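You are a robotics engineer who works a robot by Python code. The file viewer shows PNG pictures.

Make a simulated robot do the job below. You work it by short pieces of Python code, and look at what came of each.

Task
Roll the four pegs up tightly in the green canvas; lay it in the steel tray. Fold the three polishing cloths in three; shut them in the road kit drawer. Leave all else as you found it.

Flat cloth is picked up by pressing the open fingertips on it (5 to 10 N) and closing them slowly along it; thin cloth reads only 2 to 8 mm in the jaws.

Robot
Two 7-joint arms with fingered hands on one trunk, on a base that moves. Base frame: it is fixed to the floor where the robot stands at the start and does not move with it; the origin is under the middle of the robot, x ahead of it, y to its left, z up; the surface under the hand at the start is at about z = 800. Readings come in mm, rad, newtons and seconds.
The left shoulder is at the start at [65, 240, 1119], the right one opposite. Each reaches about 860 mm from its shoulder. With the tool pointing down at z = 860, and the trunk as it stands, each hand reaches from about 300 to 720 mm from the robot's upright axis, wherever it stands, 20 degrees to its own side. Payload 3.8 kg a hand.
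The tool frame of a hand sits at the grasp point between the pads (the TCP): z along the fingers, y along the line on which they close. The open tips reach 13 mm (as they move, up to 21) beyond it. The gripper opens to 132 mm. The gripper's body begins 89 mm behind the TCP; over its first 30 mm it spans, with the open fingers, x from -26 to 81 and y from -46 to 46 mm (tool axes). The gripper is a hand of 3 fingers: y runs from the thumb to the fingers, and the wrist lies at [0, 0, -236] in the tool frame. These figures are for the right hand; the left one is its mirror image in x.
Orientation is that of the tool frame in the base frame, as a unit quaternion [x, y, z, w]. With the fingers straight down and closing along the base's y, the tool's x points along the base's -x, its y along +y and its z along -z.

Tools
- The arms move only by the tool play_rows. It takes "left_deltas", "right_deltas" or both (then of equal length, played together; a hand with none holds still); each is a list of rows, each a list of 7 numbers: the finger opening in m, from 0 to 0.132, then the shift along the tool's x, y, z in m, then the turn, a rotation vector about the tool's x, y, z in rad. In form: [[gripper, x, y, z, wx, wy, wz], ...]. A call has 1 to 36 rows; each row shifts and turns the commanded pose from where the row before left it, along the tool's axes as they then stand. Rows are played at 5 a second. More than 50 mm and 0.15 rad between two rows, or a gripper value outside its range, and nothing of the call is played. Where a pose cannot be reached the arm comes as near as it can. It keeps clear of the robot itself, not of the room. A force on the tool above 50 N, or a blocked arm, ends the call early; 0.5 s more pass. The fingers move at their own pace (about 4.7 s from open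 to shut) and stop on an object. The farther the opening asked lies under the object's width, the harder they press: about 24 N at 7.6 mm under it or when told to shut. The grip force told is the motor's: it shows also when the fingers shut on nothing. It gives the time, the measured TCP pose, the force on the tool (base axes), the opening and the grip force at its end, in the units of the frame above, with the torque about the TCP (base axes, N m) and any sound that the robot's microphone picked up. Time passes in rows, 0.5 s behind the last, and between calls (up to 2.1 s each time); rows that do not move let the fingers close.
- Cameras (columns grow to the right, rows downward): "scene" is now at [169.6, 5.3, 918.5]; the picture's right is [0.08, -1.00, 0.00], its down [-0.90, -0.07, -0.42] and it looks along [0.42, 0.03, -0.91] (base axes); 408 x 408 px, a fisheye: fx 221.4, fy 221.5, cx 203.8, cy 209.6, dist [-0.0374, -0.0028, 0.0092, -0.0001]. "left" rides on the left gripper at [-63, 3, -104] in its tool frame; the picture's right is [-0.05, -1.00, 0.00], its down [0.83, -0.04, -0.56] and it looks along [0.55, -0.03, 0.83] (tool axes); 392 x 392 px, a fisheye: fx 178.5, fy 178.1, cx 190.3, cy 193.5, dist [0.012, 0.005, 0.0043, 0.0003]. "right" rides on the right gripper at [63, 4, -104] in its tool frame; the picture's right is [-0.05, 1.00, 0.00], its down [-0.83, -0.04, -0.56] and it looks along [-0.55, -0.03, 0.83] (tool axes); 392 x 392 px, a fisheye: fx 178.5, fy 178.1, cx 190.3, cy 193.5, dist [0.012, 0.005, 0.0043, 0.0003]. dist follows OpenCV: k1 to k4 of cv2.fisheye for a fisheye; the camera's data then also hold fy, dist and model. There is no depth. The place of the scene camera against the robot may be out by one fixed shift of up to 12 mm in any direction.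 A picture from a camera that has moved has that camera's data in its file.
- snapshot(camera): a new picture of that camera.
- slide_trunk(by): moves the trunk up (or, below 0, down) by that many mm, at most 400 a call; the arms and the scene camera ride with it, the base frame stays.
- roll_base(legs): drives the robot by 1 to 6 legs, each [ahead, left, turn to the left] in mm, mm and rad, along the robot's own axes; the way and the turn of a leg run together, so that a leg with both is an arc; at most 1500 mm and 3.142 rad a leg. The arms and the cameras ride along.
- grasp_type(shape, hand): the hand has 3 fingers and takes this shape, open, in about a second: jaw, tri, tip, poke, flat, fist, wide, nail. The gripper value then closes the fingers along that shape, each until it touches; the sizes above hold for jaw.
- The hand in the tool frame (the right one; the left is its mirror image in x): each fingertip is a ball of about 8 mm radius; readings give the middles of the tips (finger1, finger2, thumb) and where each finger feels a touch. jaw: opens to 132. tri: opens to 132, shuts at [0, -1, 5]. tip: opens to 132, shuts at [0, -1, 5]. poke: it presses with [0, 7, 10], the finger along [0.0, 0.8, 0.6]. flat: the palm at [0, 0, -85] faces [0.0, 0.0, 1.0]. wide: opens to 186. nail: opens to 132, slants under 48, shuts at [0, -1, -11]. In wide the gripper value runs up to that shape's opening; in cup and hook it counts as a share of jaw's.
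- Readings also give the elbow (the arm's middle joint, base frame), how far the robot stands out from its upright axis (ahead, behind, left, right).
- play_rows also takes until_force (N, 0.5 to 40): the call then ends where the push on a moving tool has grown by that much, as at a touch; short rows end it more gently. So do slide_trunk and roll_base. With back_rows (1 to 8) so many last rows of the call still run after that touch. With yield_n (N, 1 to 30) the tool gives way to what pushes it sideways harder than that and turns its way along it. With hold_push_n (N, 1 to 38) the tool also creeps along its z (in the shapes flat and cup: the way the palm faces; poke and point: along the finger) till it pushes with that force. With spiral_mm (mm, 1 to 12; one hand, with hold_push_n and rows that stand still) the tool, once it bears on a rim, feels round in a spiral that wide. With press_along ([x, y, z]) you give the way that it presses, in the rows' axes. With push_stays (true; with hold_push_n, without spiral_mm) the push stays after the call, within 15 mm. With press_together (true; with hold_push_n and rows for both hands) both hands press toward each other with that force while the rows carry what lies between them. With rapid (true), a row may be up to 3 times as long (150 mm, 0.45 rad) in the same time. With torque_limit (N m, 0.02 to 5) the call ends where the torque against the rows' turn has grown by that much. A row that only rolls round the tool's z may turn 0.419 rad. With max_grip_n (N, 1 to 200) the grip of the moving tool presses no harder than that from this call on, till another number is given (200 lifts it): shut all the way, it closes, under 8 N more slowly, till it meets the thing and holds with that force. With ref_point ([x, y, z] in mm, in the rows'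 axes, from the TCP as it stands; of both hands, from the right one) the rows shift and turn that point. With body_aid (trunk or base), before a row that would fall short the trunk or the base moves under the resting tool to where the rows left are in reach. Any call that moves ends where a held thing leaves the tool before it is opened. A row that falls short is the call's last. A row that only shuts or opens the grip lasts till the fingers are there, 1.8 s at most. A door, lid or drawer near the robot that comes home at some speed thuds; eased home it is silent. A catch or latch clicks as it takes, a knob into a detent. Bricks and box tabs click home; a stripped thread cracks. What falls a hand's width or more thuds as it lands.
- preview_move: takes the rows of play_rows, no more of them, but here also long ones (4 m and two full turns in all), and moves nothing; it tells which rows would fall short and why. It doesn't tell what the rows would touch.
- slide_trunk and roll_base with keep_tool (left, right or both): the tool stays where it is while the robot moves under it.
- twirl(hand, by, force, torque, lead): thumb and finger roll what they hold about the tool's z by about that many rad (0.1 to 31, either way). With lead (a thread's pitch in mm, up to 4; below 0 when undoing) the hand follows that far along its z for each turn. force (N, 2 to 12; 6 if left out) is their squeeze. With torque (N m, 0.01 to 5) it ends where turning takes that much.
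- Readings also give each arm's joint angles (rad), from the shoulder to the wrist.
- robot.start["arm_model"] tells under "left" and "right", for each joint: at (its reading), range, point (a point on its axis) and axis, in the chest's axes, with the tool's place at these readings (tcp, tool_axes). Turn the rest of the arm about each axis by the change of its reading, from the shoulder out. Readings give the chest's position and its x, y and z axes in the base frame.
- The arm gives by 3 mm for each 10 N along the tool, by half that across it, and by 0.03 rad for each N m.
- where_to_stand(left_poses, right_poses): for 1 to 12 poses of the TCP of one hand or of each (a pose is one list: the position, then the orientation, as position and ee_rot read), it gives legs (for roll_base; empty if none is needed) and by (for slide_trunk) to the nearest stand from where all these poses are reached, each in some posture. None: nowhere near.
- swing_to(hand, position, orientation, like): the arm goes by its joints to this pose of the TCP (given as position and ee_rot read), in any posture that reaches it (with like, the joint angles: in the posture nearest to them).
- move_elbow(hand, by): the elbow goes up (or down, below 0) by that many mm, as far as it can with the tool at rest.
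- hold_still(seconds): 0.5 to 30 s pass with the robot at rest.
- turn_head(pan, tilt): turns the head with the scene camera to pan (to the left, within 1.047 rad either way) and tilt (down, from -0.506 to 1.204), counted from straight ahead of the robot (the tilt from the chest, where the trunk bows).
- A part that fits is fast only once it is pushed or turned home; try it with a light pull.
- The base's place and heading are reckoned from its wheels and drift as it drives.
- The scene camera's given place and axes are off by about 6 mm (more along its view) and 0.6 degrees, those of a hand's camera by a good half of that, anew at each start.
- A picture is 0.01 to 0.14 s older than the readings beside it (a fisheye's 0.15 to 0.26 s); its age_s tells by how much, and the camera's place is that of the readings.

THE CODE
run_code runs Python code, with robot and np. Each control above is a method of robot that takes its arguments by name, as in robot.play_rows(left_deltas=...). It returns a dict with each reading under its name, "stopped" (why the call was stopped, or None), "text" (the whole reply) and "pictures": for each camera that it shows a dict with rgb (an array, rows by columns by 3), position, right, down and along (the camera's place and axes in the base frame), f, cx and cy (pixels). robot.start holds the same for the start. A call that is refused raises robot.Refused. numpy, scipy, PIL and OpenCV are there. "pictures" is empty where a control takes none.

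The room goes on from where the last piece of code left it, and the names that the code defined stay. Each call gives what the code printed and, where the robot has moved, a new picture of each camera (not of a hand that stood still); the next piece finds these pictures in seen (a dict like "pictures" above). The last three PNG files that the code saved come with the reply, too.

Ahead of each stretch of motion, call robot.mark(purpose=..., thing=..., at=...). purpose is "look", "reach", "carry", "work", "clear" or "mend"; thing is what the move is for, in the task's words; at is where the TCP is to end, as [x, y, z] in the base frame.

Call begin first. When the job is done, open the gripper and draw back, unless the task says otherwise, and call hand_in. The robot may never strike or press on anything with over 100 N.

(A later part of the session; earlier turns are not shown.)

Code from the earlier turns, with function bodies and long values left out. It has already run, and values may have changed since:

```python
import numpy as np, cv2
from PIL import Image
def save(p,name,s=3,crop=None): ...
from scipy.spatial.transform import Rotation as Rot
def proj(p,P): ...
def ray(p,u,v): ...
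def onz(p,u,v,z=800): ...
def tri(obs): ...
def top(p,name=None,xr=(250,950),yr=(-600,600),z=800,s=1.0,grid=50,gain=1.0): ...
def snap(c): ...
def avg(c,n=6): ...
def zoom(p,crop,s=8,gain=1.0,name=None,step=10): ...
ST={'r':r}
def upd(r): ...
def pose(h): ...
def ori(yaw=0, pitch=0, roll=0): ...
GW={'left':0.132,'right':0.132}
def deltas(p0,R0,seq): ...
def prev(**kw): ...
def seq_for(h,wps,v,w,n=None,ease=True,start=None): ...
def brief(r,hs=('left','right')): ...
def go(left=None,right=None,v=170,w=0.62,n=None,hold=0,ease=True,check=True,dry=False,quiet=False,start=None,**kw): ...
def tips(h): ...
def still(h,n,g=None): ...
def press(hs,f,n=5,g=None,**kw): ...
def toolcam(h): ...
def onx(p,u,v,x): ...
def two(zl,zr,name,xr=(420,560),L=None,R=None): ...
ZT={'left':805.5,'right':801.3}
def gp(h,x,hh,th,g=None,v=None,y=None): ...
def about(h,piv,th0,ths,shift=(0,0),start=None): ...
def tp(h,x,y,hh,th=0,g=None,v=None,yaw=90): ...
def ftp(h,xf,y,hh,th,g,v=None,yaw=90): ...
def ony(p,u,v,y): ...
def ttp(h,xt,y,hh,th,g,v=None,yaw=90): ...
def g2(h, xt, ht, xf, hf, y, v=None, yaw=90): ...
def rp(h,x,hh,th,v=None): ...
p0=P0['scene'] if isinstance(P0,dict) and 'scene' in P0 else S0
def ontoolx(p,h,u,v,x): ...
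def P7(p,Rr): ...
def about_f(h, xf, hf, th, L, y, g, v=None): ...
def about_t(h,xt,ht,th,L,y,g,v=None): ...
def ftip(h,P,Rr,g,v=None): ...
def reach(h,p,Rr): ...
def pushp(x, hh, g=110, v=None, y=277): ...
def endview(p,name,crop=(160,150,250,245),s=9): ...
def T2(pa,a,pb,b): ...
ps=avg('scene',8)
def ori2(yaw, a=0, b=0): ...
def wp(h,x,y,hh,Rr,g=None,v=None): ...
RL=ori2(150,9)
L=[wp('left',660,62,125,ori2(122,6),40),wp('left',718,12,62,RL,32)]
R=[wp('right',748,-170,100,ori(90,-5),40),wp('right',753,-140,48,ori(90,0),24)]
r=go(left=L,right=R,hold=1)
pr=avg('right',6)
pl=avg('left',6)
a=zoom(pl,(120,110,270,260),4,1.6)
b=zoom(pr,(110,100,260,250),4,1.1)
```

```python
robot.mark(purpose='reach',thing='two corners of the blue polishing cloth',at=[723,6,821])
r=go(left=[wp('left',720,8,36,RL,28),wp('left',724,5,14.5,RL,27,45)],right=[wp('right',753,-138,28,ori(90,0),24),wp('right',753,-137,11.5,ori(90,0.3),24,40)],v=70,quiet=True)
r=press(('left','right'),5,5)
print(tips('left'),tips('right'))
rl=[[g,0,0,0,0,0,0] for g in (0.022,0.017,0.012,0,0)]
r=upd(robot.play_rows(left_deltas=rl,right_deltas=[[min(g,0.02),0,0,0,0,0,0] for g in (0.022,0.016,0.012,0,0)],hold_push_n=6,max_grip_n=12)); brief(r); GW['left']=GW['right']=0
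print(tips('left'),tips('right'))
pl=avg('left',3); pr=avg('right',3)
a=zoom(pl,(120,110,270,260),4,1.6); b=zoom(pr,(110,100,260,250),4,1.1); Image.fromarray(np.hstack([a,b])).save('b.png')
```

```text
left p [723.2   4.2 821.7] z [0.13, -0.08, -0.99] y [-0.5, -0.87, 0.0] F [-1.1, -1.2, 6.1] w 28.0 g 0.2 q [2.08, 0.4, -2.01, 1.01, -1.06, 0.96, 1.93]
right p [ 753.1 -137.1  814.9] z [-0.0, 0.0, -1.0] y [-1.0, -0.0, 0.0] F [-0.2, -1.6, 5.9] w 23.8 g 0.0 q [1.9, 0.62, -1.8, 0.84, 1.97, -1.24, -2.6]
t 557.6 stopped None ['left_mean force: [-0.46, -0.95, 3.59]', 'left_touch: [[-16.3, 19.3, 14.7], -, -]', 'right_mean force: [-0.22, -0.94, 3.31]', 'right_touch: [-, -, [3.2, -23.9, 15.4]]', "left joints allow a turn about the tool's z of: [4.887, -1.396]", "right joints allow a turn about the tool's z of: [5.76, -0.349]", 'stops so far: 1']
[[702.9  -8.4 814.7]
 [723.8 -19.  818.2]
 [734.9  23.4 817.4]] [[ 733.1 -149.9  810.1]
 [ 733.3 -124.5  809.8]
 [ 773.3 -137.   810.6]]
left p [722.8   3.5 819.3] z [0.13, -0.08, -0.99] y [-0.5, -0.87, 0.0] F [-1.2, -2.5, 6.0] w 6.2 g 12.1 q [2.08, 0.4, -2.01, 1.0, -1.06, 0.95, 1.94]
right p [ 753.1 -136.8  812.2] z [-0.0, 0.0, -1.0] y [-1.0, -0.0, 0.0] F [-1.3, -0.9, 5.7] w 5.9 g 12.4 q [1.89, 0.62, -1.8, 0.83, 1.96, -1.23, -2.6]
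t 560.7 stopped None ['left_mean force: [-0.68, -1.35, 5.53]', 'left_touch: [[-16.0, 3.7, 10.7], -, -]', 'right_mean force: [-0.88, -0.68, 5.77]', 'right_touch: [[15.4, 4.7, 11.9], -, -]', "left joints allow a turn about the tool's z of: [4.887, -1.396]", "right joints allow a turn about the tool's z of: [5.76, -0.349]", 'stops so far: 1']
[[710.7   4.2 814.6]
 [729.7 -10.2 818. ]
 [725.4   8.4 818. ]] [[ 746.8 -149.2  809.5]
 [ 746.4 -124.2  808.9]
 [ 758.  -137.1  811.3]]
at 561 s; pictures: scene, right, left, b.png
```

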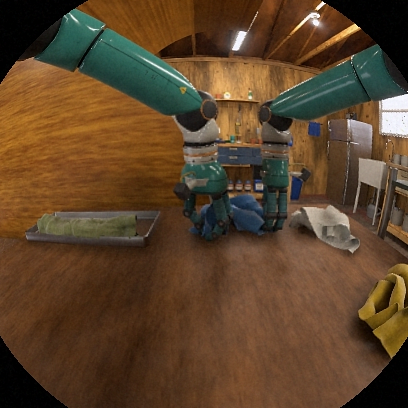

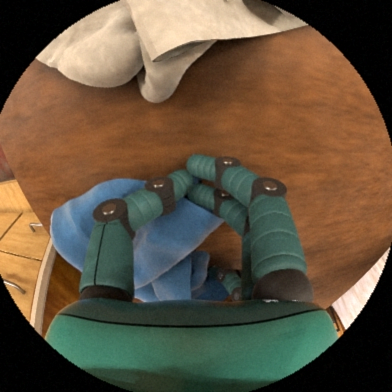

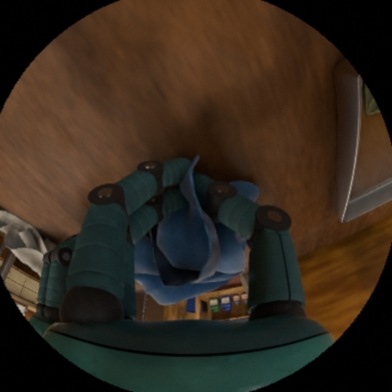

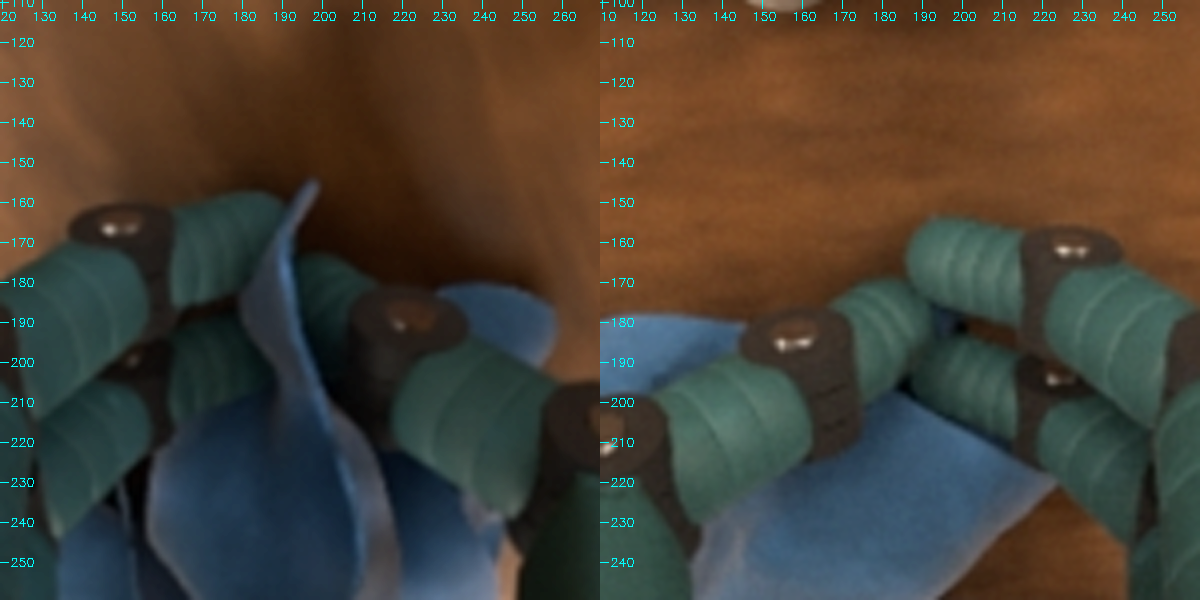

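```python
robot.mark(purpose='carry',thing='blue polishing cloth',at=[715,12,850])
r=go(left=[wp('left',720,8,34,RL)],right=[wp('right',753,-137,34,ori(90,0))],v=60,hold=1)
pl=avg('left',3); pr=avg('right',5)
a=zoom(pl,(120,110,270,260),4,1.6); b=zoom(pr,(110,100,260,250),4,1.1); Image.fromarray(np.hstack([a,b])).save('b.png')
top(pr,'a.png',xr=(690,820),yr=(-190,-40),z=806,s=6,grid=10,gain=1.1)
```

```text
left p [721.    9.8 841. ] z [0.13, -0.07, -0.99] y [-0.5, -0.86, -0.0] F [-0.1, -0.6, 0.0] w 1.7 g 5.3 q [2.13, 0.44, -2.0, 1.07, -1.06, 0.97, 1.94]
right p [ 753.7 -136.8  836.8] z [-0.0, -0.0, -1.0] y [-1.0, 0.01, 0.0] F [0.1, -0.7, -0.2] w 2.2 g 12.5 q [1.93, 0.64, -1.78, 0.86, 1.96, -1.28, -2.57]
t 562.5 stopped None ["left joints allow a turn about the tool's z of: [4.887, -1.396]", "right joints allow a turn about the tool's z of: [5.76, -0.349]", 'stops so far: 1']
at 563 s; pictures: scene, right, left, b.png, a.png
```

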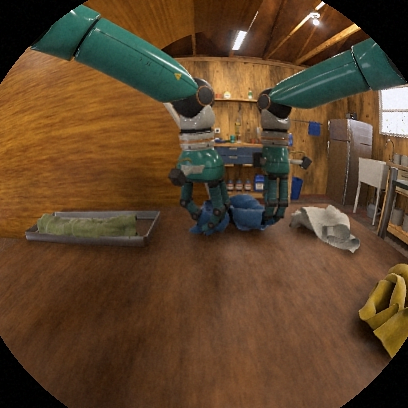

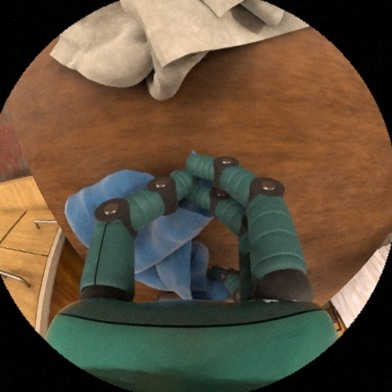

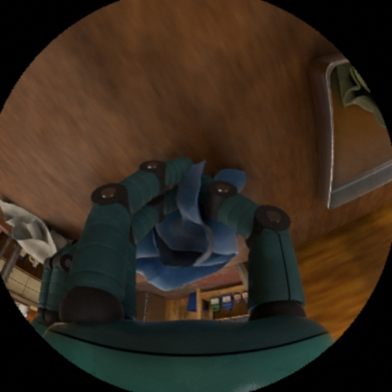

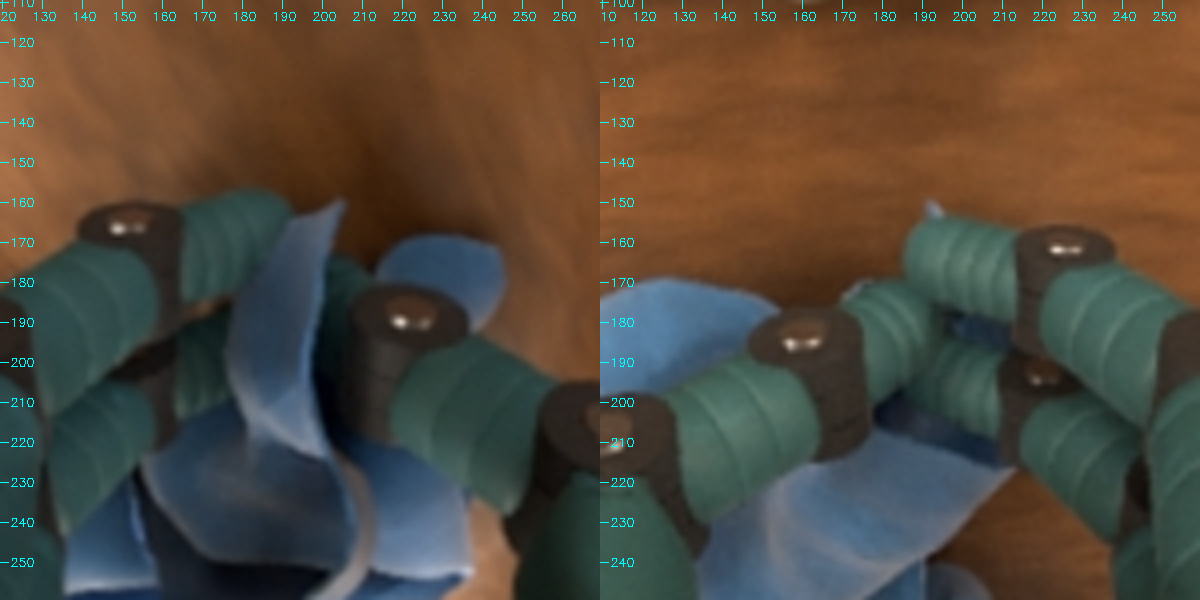

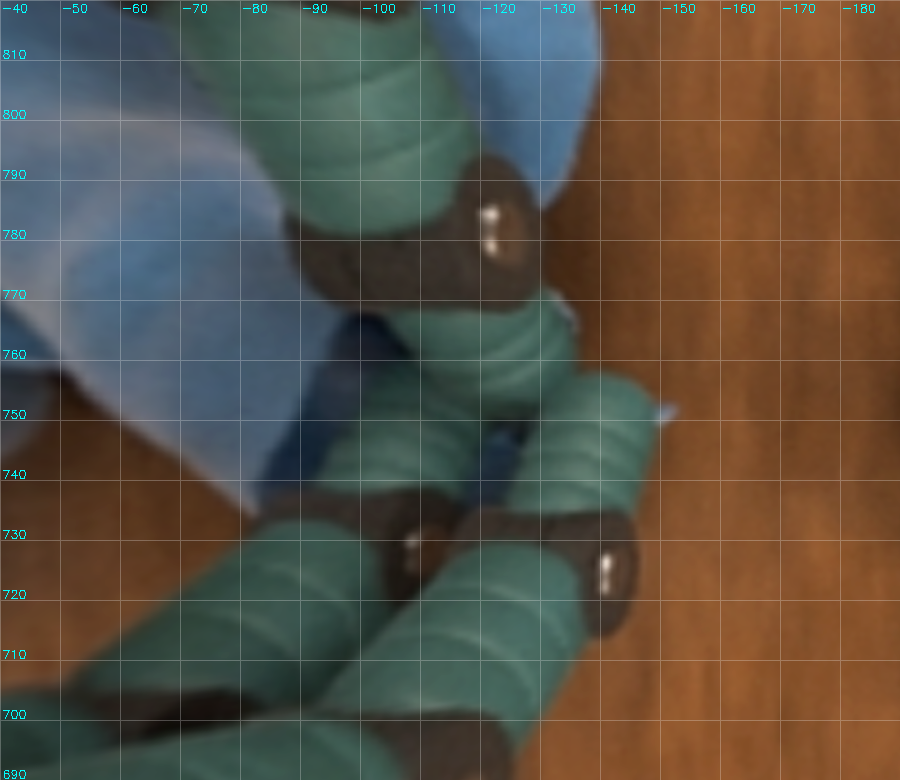

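```python
robot.mark(purpose='mend',thing='second corner of the blue polishing cloth',at=[753,-126,814])
r=go(right=[wp('right',753,-132,33,ori(90,0),14,12),wp('right',753,-126,26,ori(90,0),18,25),wp('right',753,-126,11,ori(90,0.3),18,40)],quiet=True)
r=press(('right',),7,5)
print(tips('right'))
r=upd(robot.play_rows(right_deltas=[[g,0,0,0,0,0,0] for g in (0.015,0.012,0.012,0,0)],hold_push_n=7,max_grip_n=12)); brief(r,('right',)); GW['right']=0
print(tips('right'))
pr=avg('right',3); zoom(pr,(110,100,260,250),6,1.1,'b.png')
```

```text
right p [ 752.5 -126.4  814.8] z [-0.01, 0.0, -1.0] y [-1.0, 0.0, 0.01] F [-1.6, -1.5, 8.1] w 18.5 g 0.0 q [1.89, 0.59, -1.76, 0.8, 1.94, -1.27, -2.59]
t 565.7 stopped None ['left_mean force: [-0.13, -0.44, 0.09]', 'right_mean force: [-0.75, -1.18, 5.22]', "right joints allow a turn about the tool's z of: [5.76, -0.349]", 'stops so far: 1']
[[ 735.5 -138.4  810.2]
 [ 735.9 -114.6  810. ]
 [ 770.8 -126.6  809.8]]
right p [ 752.2 -126.1  812.3] z [-0.01, 0.0, -1.0] y [-1.0, 0.0, 0.01] F [-0.8, -1.4, 6.4] w 7.6 g 12.3 q [1.88, 0.59, -1.76, 0.8, 1.94, -1.26, -2.58]
t 568.0 stopped None ['left_mean force: [-0.05, -0.43, 0.09]', 'right_mean force: [-0.83, -0.3, 6.02]', "right joints allow a turn about the tool's z of: [5.76, -0.349]", 'stops so far: 1']
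[[ 745.4 -138.   810.7]
 [ 745.7 -114.   809.1]
 [ 759.4 -125.7  811.2]]
at 568 s; pictures: scene, right, b.png
```

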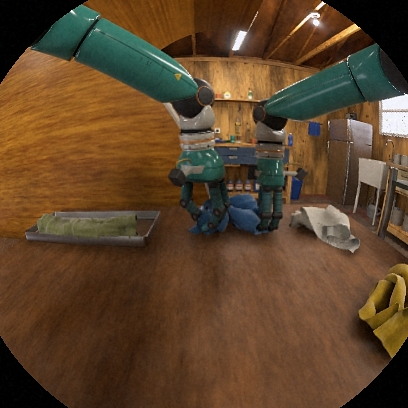

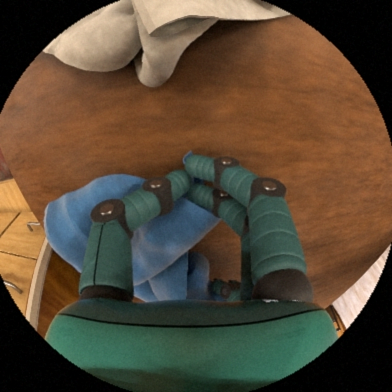

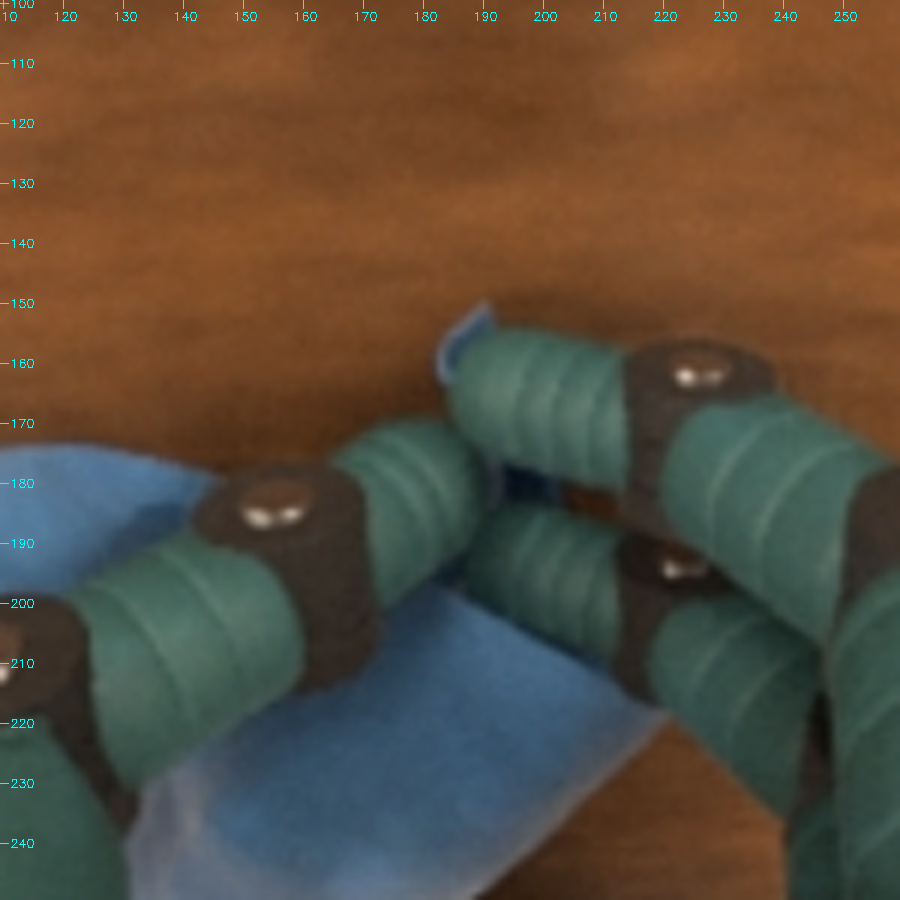

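```python
robot.mark(purpose='work',thing='spread the blue polishing cloth',at=[690,40,900])
r=go(left=[wp('left',715,14,50,RL),wp('left',700,34,90,ori2(125,6))],right=[wp('right',751,-126,30,ori(90,0)),wp('right',730,-128,90,ori(90,0))],v=70,hold=1)
ps=avg('scene',4); pr=avg('right',3)
zoom(ps,(140,140,330,270),6,1.3,'a.png'); zoom(pr,(70,100,290,300),4.5,1.1,'b.png')
```

```text
left p [699.4  34.3 898.8] z [0.06, -0.09, -0.99] y [-0.82, -0.58, 0.0] F [0.0, -0.2, -0.3] w 1.7 g 5.2 q [2.18, 0.59, -1.9, 1.18, -1.04, 1.12, 1.5]
right p [ 730.1 -127.2  892.6] z [-0.0, 0.0, -1.0] y [-1.0, 0.0, 0.0] F [-0.2, -0.5, 0.0] w 6.2 g 11.8 q [2.03, 0.75, -1.76, 1.08, 1.95, -1.32, -2.45]
t 570.8 stopped None ["left joints allow a turn about the tool's z of: [4.538, -1.92]", "right joints allow a turn about the tool's z of: [5.76, -0.524]", 'stops so far: 1']
at 571 s; pictures: scene, right, left, a.png, b.png
```

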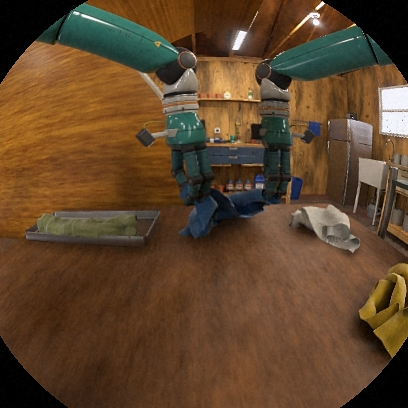

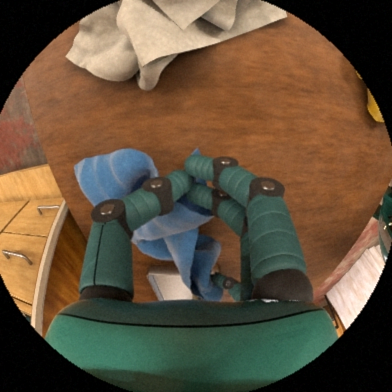

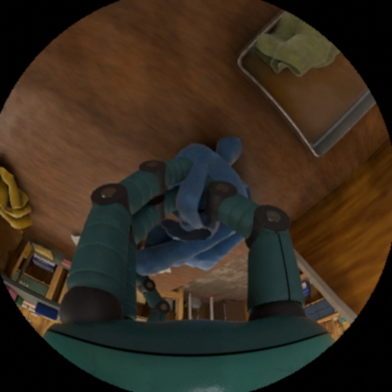

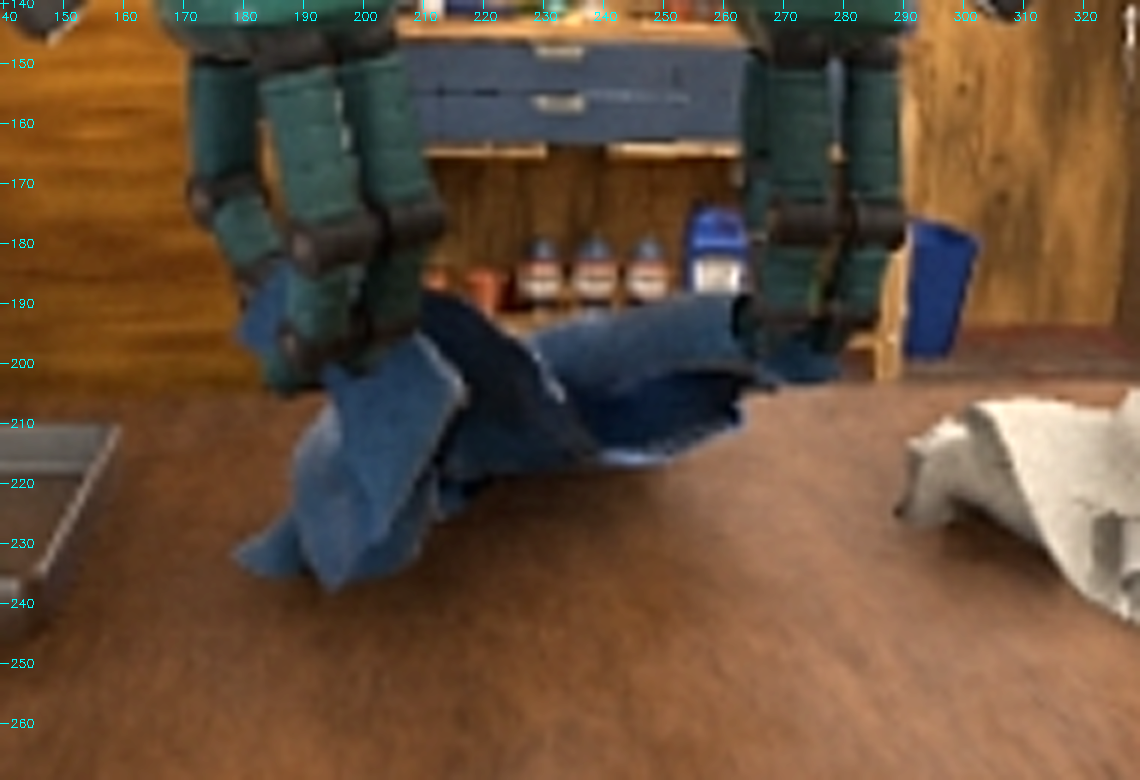

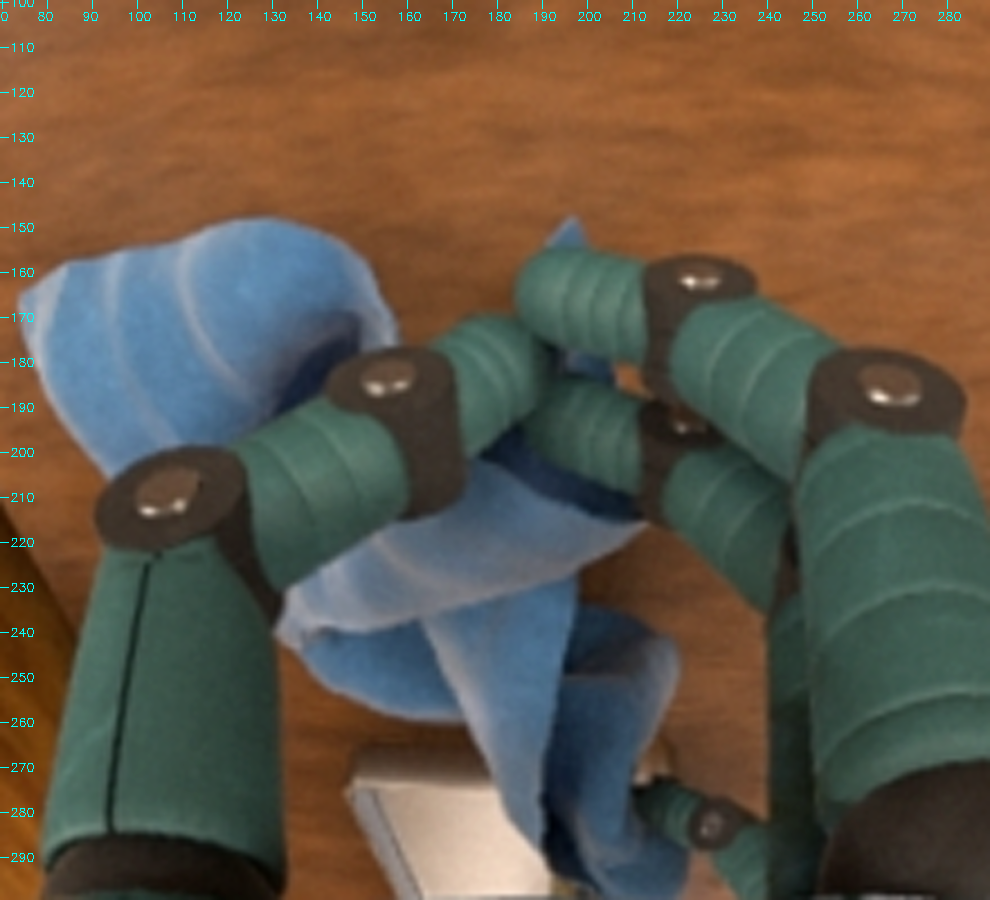

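```python
r=go(left=[wp('left',660,72,170,ori2(102,2)),wp('left',610,112,250,ori(90))],right=[wp('right',675,-112,170,ori(90,0)),wp('right',610,-100,250,ori(90,0))],v=100,hold=3)
ps=avg('scene',5); pr=avg('right',3); pl=avg('left',3)
zoom(ps,(90,80,330,290),4.5,1.3,'a.png')
a=zoom(pl,(90,100,290,320),3,1.6); b=zoom(pr,(90,100,290,320),3,1.1); Image.fromarray(np.hstack([a,b])).save('b.png')
```

```text
left p [ 610.   111.7 1059.8] z [0.01, -0.0, -1.0] y [-1.0, 0.0, -0.01] F [0.0, 0.0, -0.3] w 1.1 g 5.2 q [2.44, 0.94, -1.78, 1.57, -1.0, 1.44, 1.0]
right p [ 609.  -101.5 1055.1] z [0.0, 0.0, -1.0] y [-1.0, -0.01, -0.0] F [-0.1, -0.6, -0.4] w 6.2 g 12.5 q [2.36, 1.01, -1.68, 1.61, 2.07, -1.5, -2.12]
t 574.6 stopped None ['left_mean force: [-0.17, 0.01, -0.23]', 'right_mean force: [-0.02, -0.48, -0.28]', "left joints allow a turn about the tool's z of: [4.014, -2.443]", "right joints allow a turn about the tool's z of: [5.585, -0.873]", 'stops so far: 1']
at 577 s; pictures: scene, right, left, a.png, b.png
```

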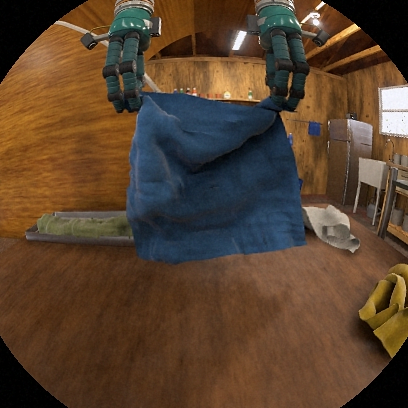

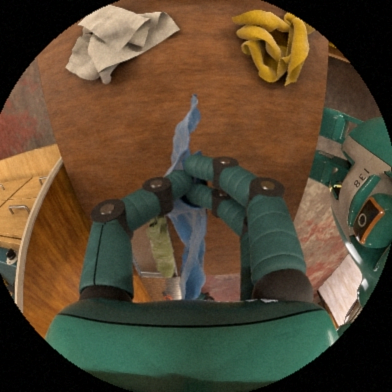

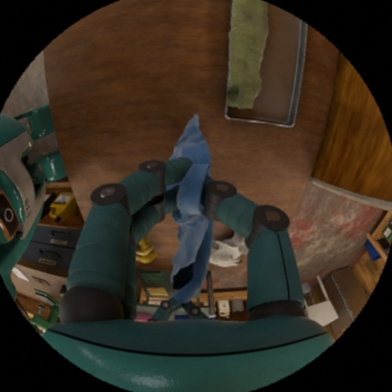

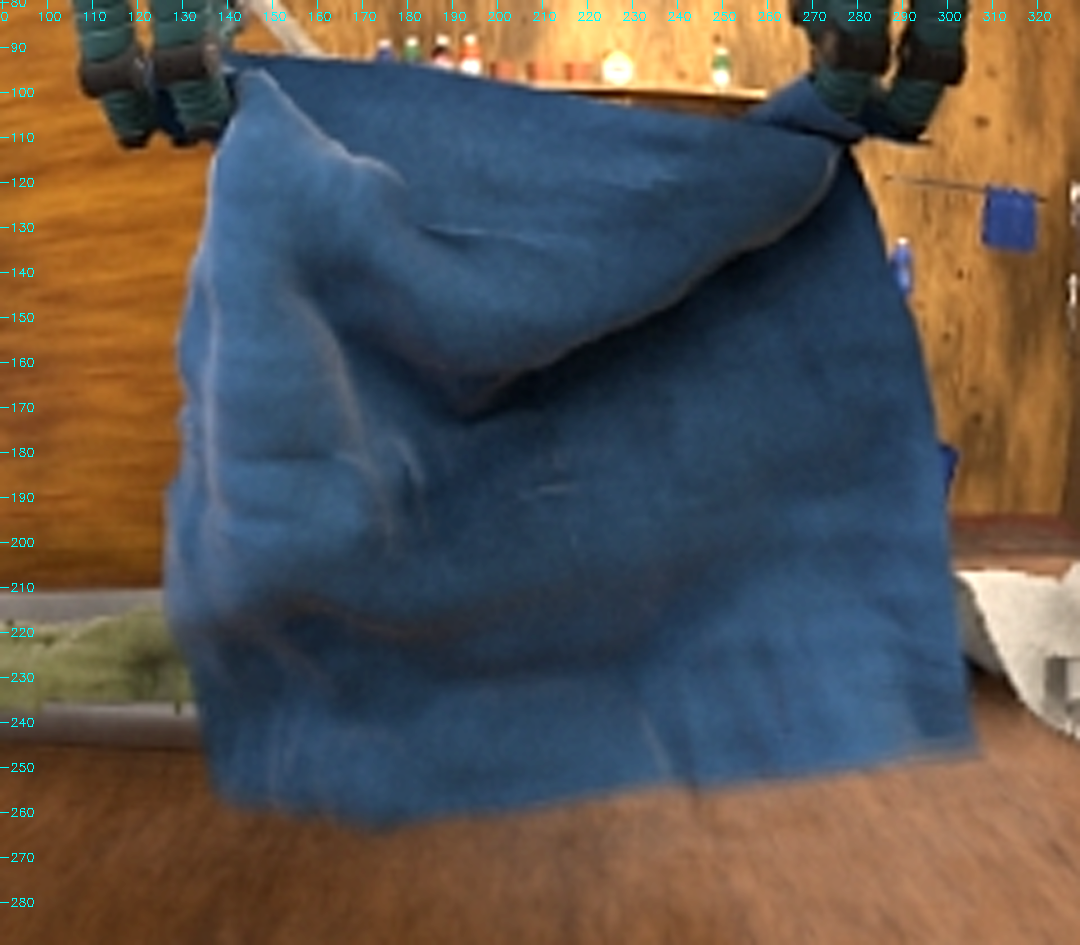

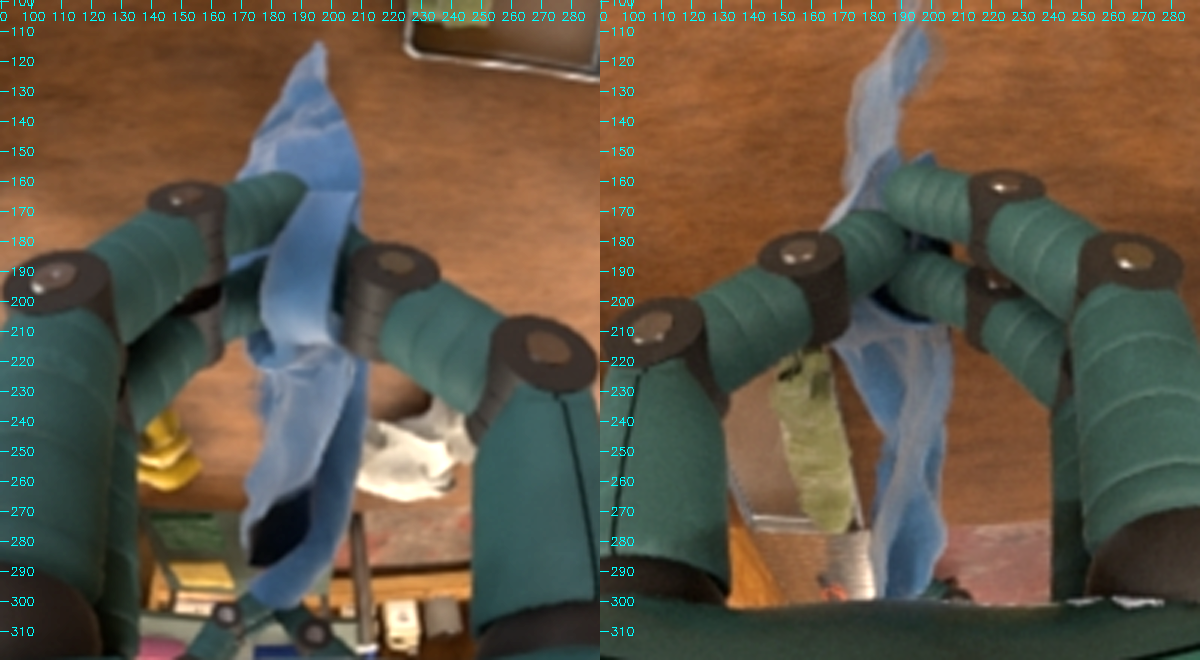

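```python
ps=avg('scene',6); pr=avg('right',10); pl=avg('left',6); PY=dict(pr)
print('BL',T2(ps,(138,258),pl,(195,113)),'BR',T2(ps,(305,246),pr,(195,96)))
for u,v in ((138,258),(175,263),(240,254),(305,246),(140,92),(200,98),(256,106),(127,200)): print((u,v),np.round(onx(ps,u,v,612)))
top(pr,'a.png',xr=(270,560),yr=(-440,-130),z=820,s=3.4,grid=20,gain=1.1)
zoom(pr,(280,90,392,300),4.5,1.5,'b.png')
```

```text
BL (array([621.2, 125.4, 809.7]), 3.6) BR (array([ 601. , -148.3,  840.8]), 4.6)
(138, 258) [612. 120. 816.]
(175, 263) [612.  60. 809.]
(240, 254) [612. -42. 826.]
(305, 246) [ 612. -152.  835.]
(140, 92) [ 612.  100. 1066.]
(200, 98) [ 612.   19. 1052.]
(256, 106) [ 612.  -55. 1044.]
(127, 200) [612. 126. 913.]
at 577 s; pictures: a.png, b.png
```

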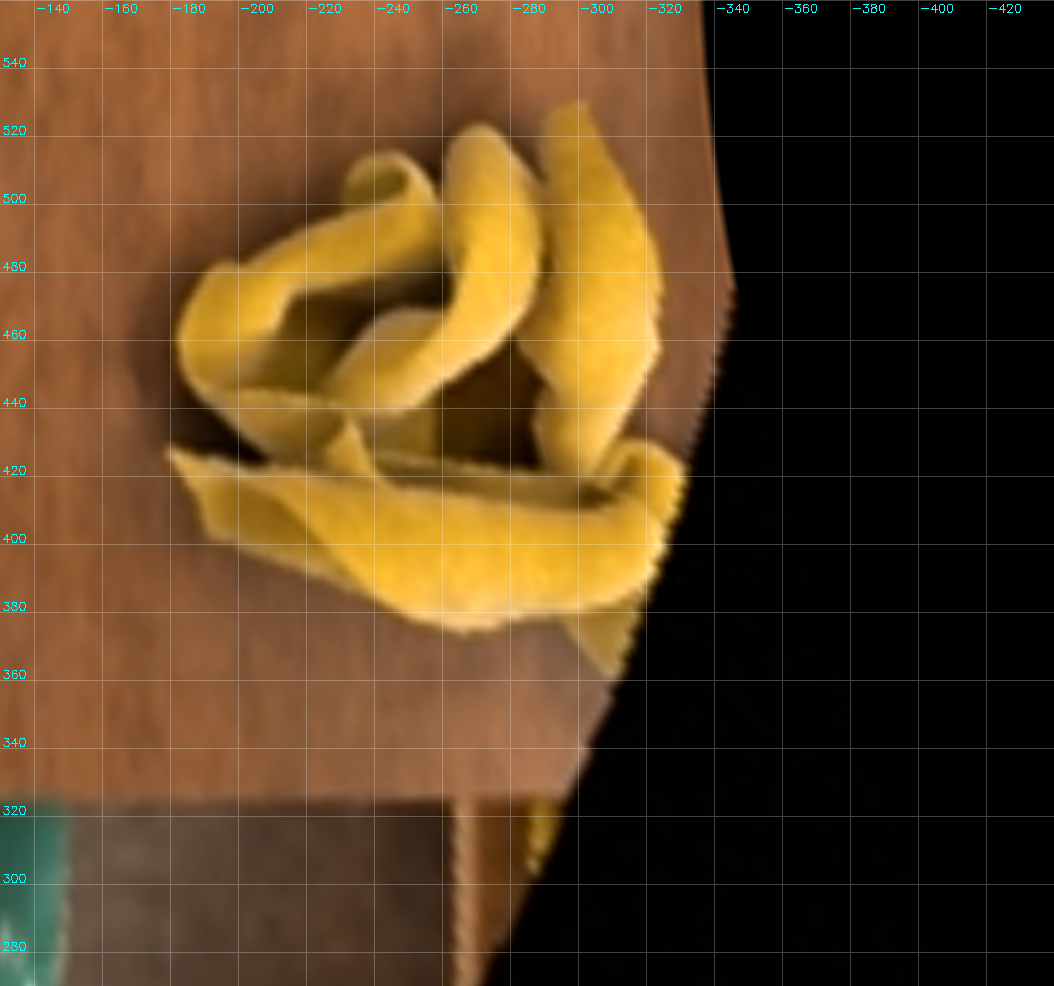

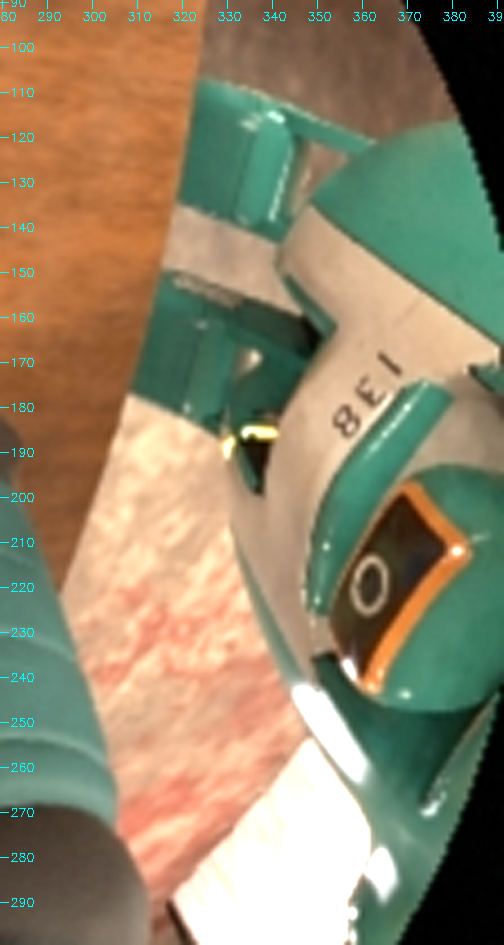

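```python
robot.mark(purpose='work',thing='spread the blue polishing cloth',at=[600,128,1080])
r=go(left=[wp('left',600,127,268,ori(90))],right=[wp('right',600,-110,284,ori(90,0))],v=25,hold=3)
ps=avg('scene',4); zoom(ps,(90,60,330,290),4.5,1.3,'a.png')
```

```text
left p [ 600.6  126.8 1078.4] z [-0.0, -0.0, -1.0] y [-1.0, -0.01, 0.0] F [-0.1, 0.0, -0.1] w 1.1 g 5.1 q [2.47, 1.0, -1.78, 1.59, -0.99, 1.49, 1.0]
right p [ 600.  -110.1 1089.4] z [0.0, 0.0, -1.0] y [-1.0, 0.0, -0.0] F [0.1, -0.2, -0.4] w 2.5 g 12.1 q [2.4, 1.04, -1.65, 1.6, 2.1, -1.57, -2.12]
t 579.3 stopped None ['left_mean force: [-0.2, -0.02, -0.19]', 'right_mean force: [0.15, -0.19, -0.35]', "left joints allow a turn about the tool's z of: [4.189, -2.443]", "right joints allow a turn about the tool's z of: [5.585, -0.873]", 'stops so far: 1']
at 580 s; pictures: scene, right, left, a.png
```

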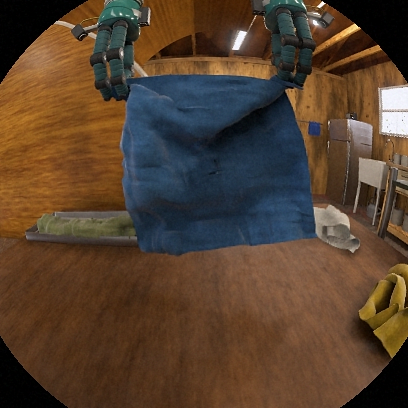

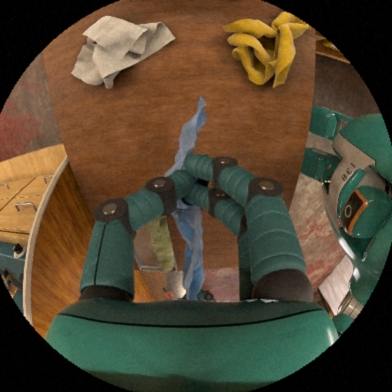

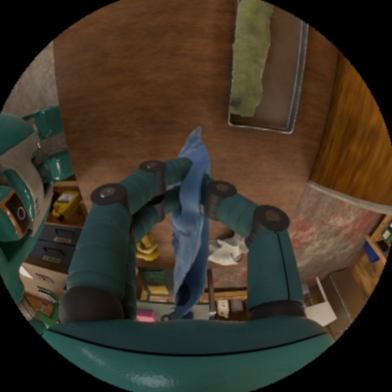

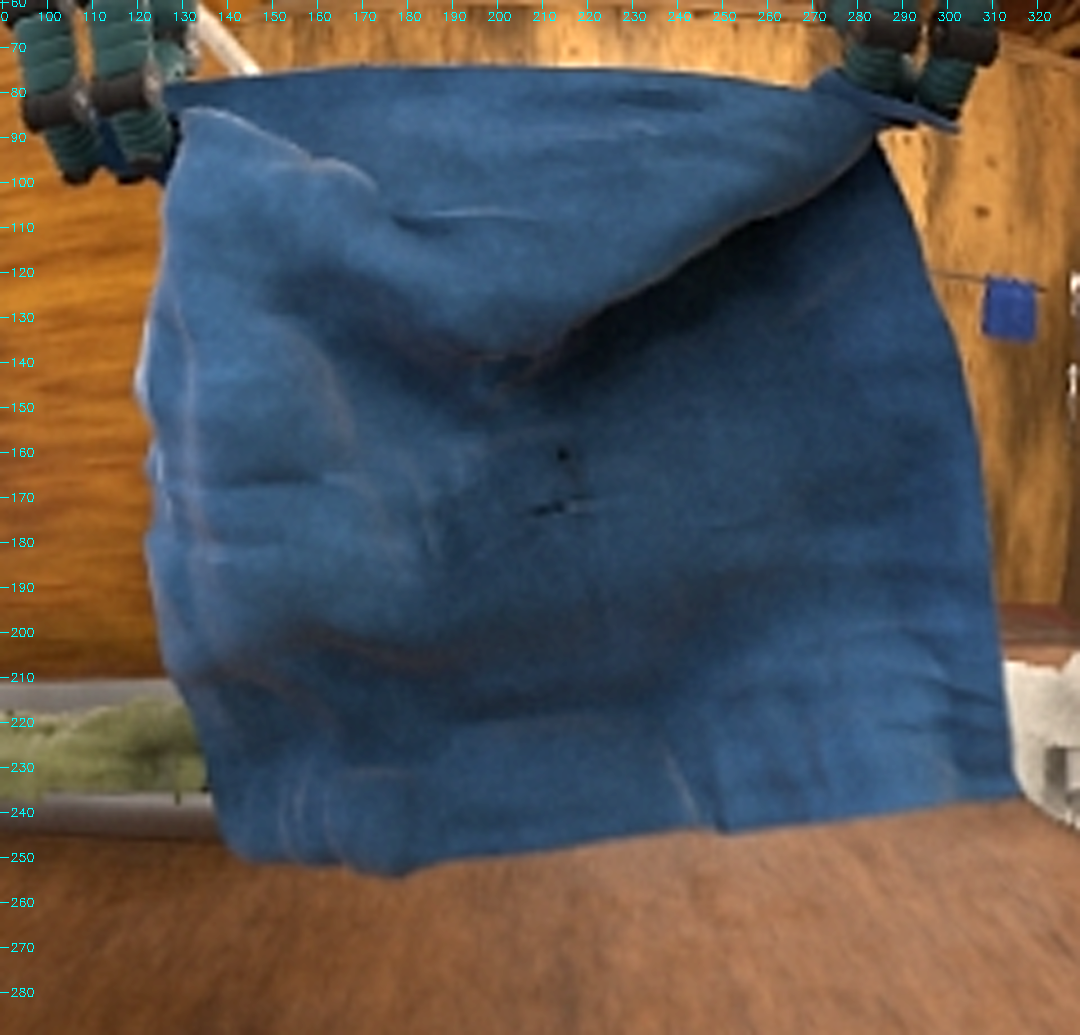

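```python
robot.mark(purpose='carry',thing='blue polishing cloth',at=[400,127,1078])
r=upd(robot.roll_base(legs=[[-205,0,0]])); brief(r); print(r['text'].split('robot x')[1][:40])
ps=avg('scene',4); save(ps,'a.png',2.4)
```

```text
left p [ 477.3  126.9 1075. ] z [-0.0, -0.0, -1.0] y [-1.0, -0.01, 0.0] F [0.0, 0.2, -0.2] w 1.1 g 6.0 q [2.47, 1.0, -1.78, 1.6, -0.99, 1.48, 1.0]
right p [ 476.4 -110.5 1086.2] z [0.0, 0.0, -1.0] y [-1.0, 0.0, 0.0] F [0.2, -0.4, -0.5] w 0.6 g 11.7 q [2.4, 1.04, -1.65, 1.6, 2.09, -1.57, -2.12]
t 582.9 stopped stopped in leg 1: the held thing left the tool; the commanded pose is now the measured one ['stops so far: 1', 'stopped in leg 1: the held thing left the tool; the commanded pose is now the measured one']
, y, heading: [-21.4, 12.4, 0.005]
stand
at 584 s; pictures: scene, right, left, a.png
```

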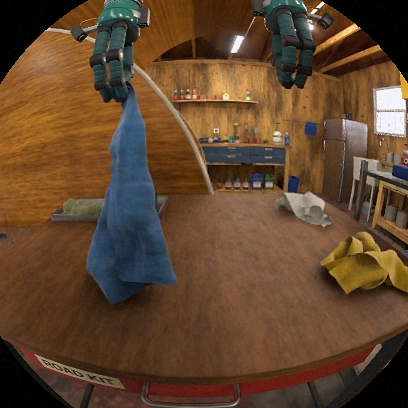

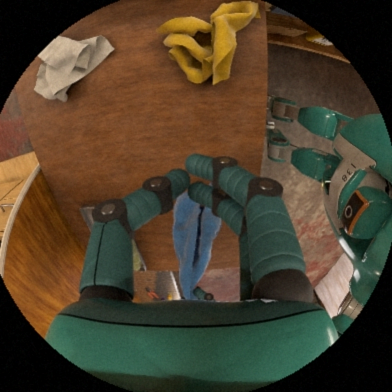

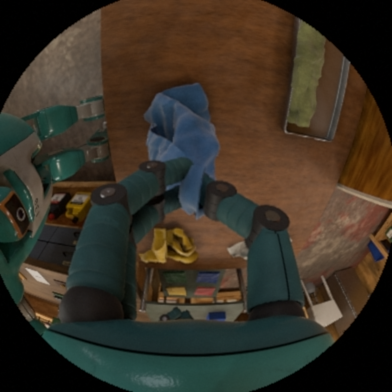

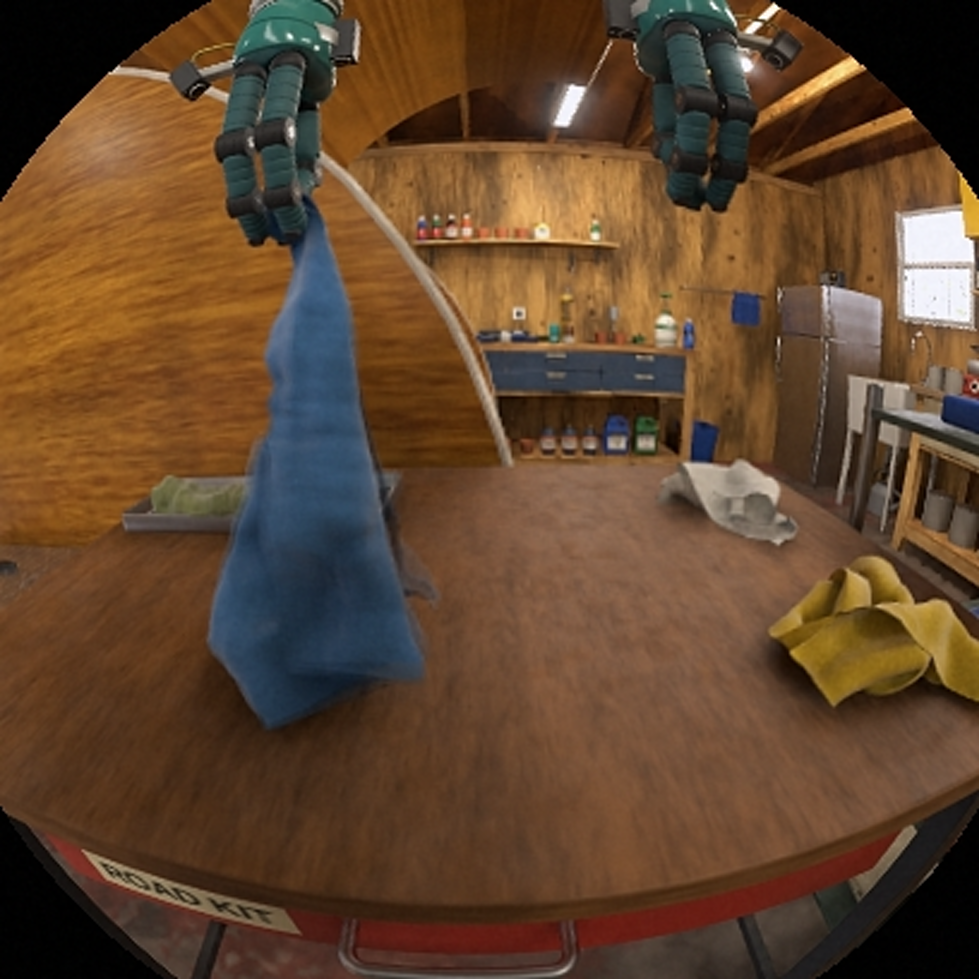

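```python
ps=avg('scene',8); pr=avg('right',8); pl=avg('left',8)
zoom(ps,(70,170,200,315),7,1.5,'a.png'); zoom(pr,(150,180,240,310),7,1.2,'b.png'); zoom(pl,(130,70,240,200),7,1.7,'c.png')
```

```text
at 585 s; pictures: a.png, b.png, c.png
```

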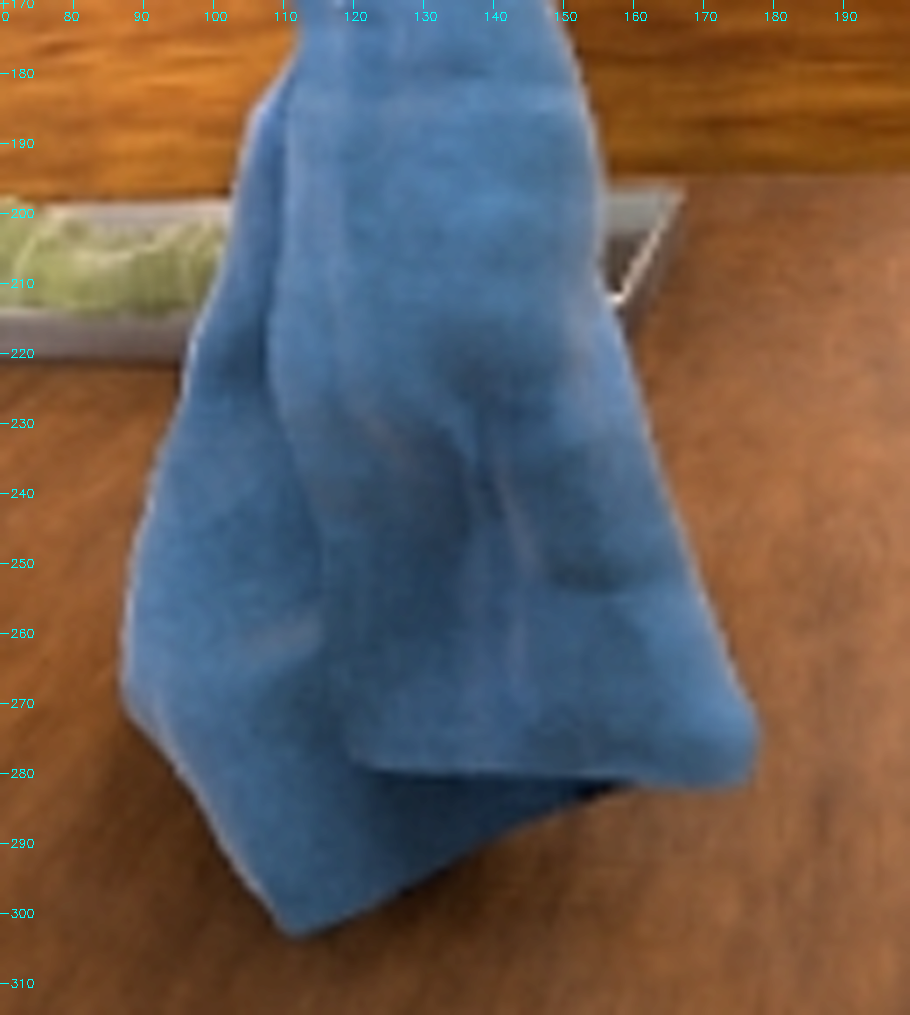

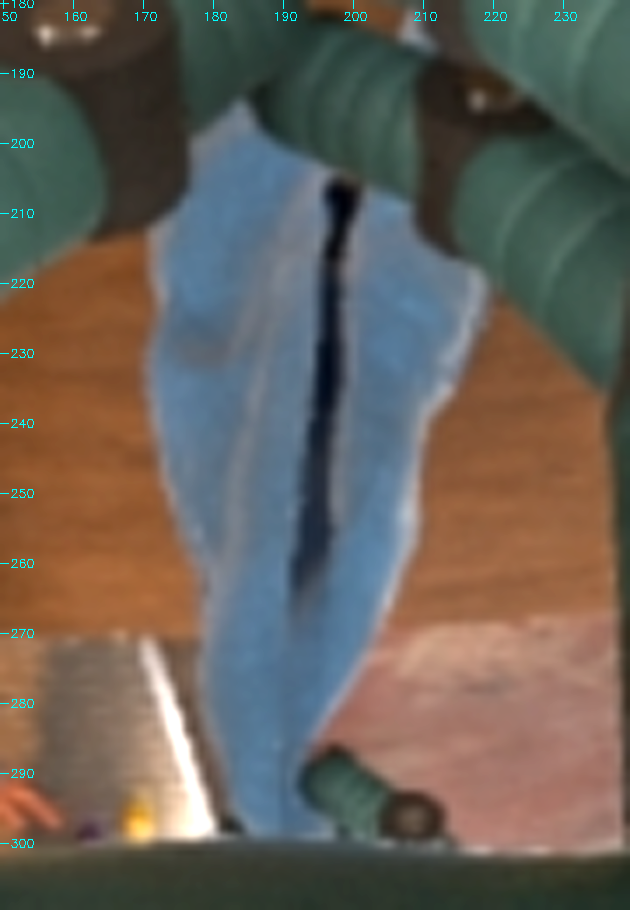

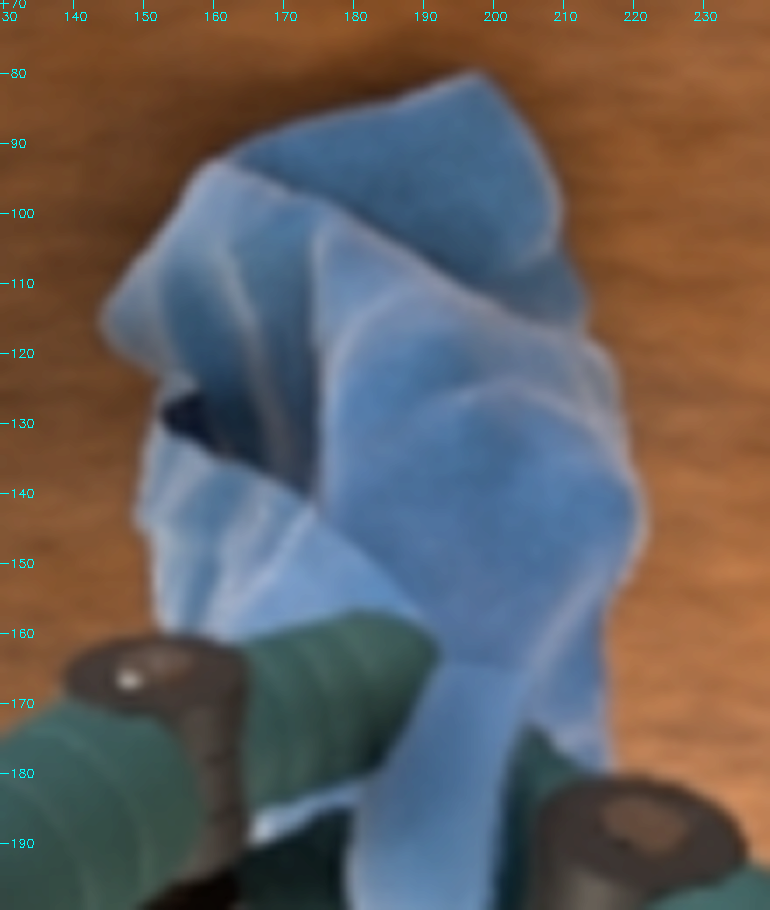

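```python
a=zoom(pl,(0,80,130,290),4.5,1.8); b=zoom(pr,(262,80,392,290),4.5,1.4)
Image.fromarray(np.hstack([a,b])).save('a.png')
zoom(ps,(20,340,330,408),4,1.8,'b.png')
print(ps['position'],pr['position'],pl['position'])
```

```text
[192.2  13.5 999.1] [ 470.7 -174.4 1190.3] [ 472.   190.6 1180.7]
at 585 s; pictures: a.png, b.png
```

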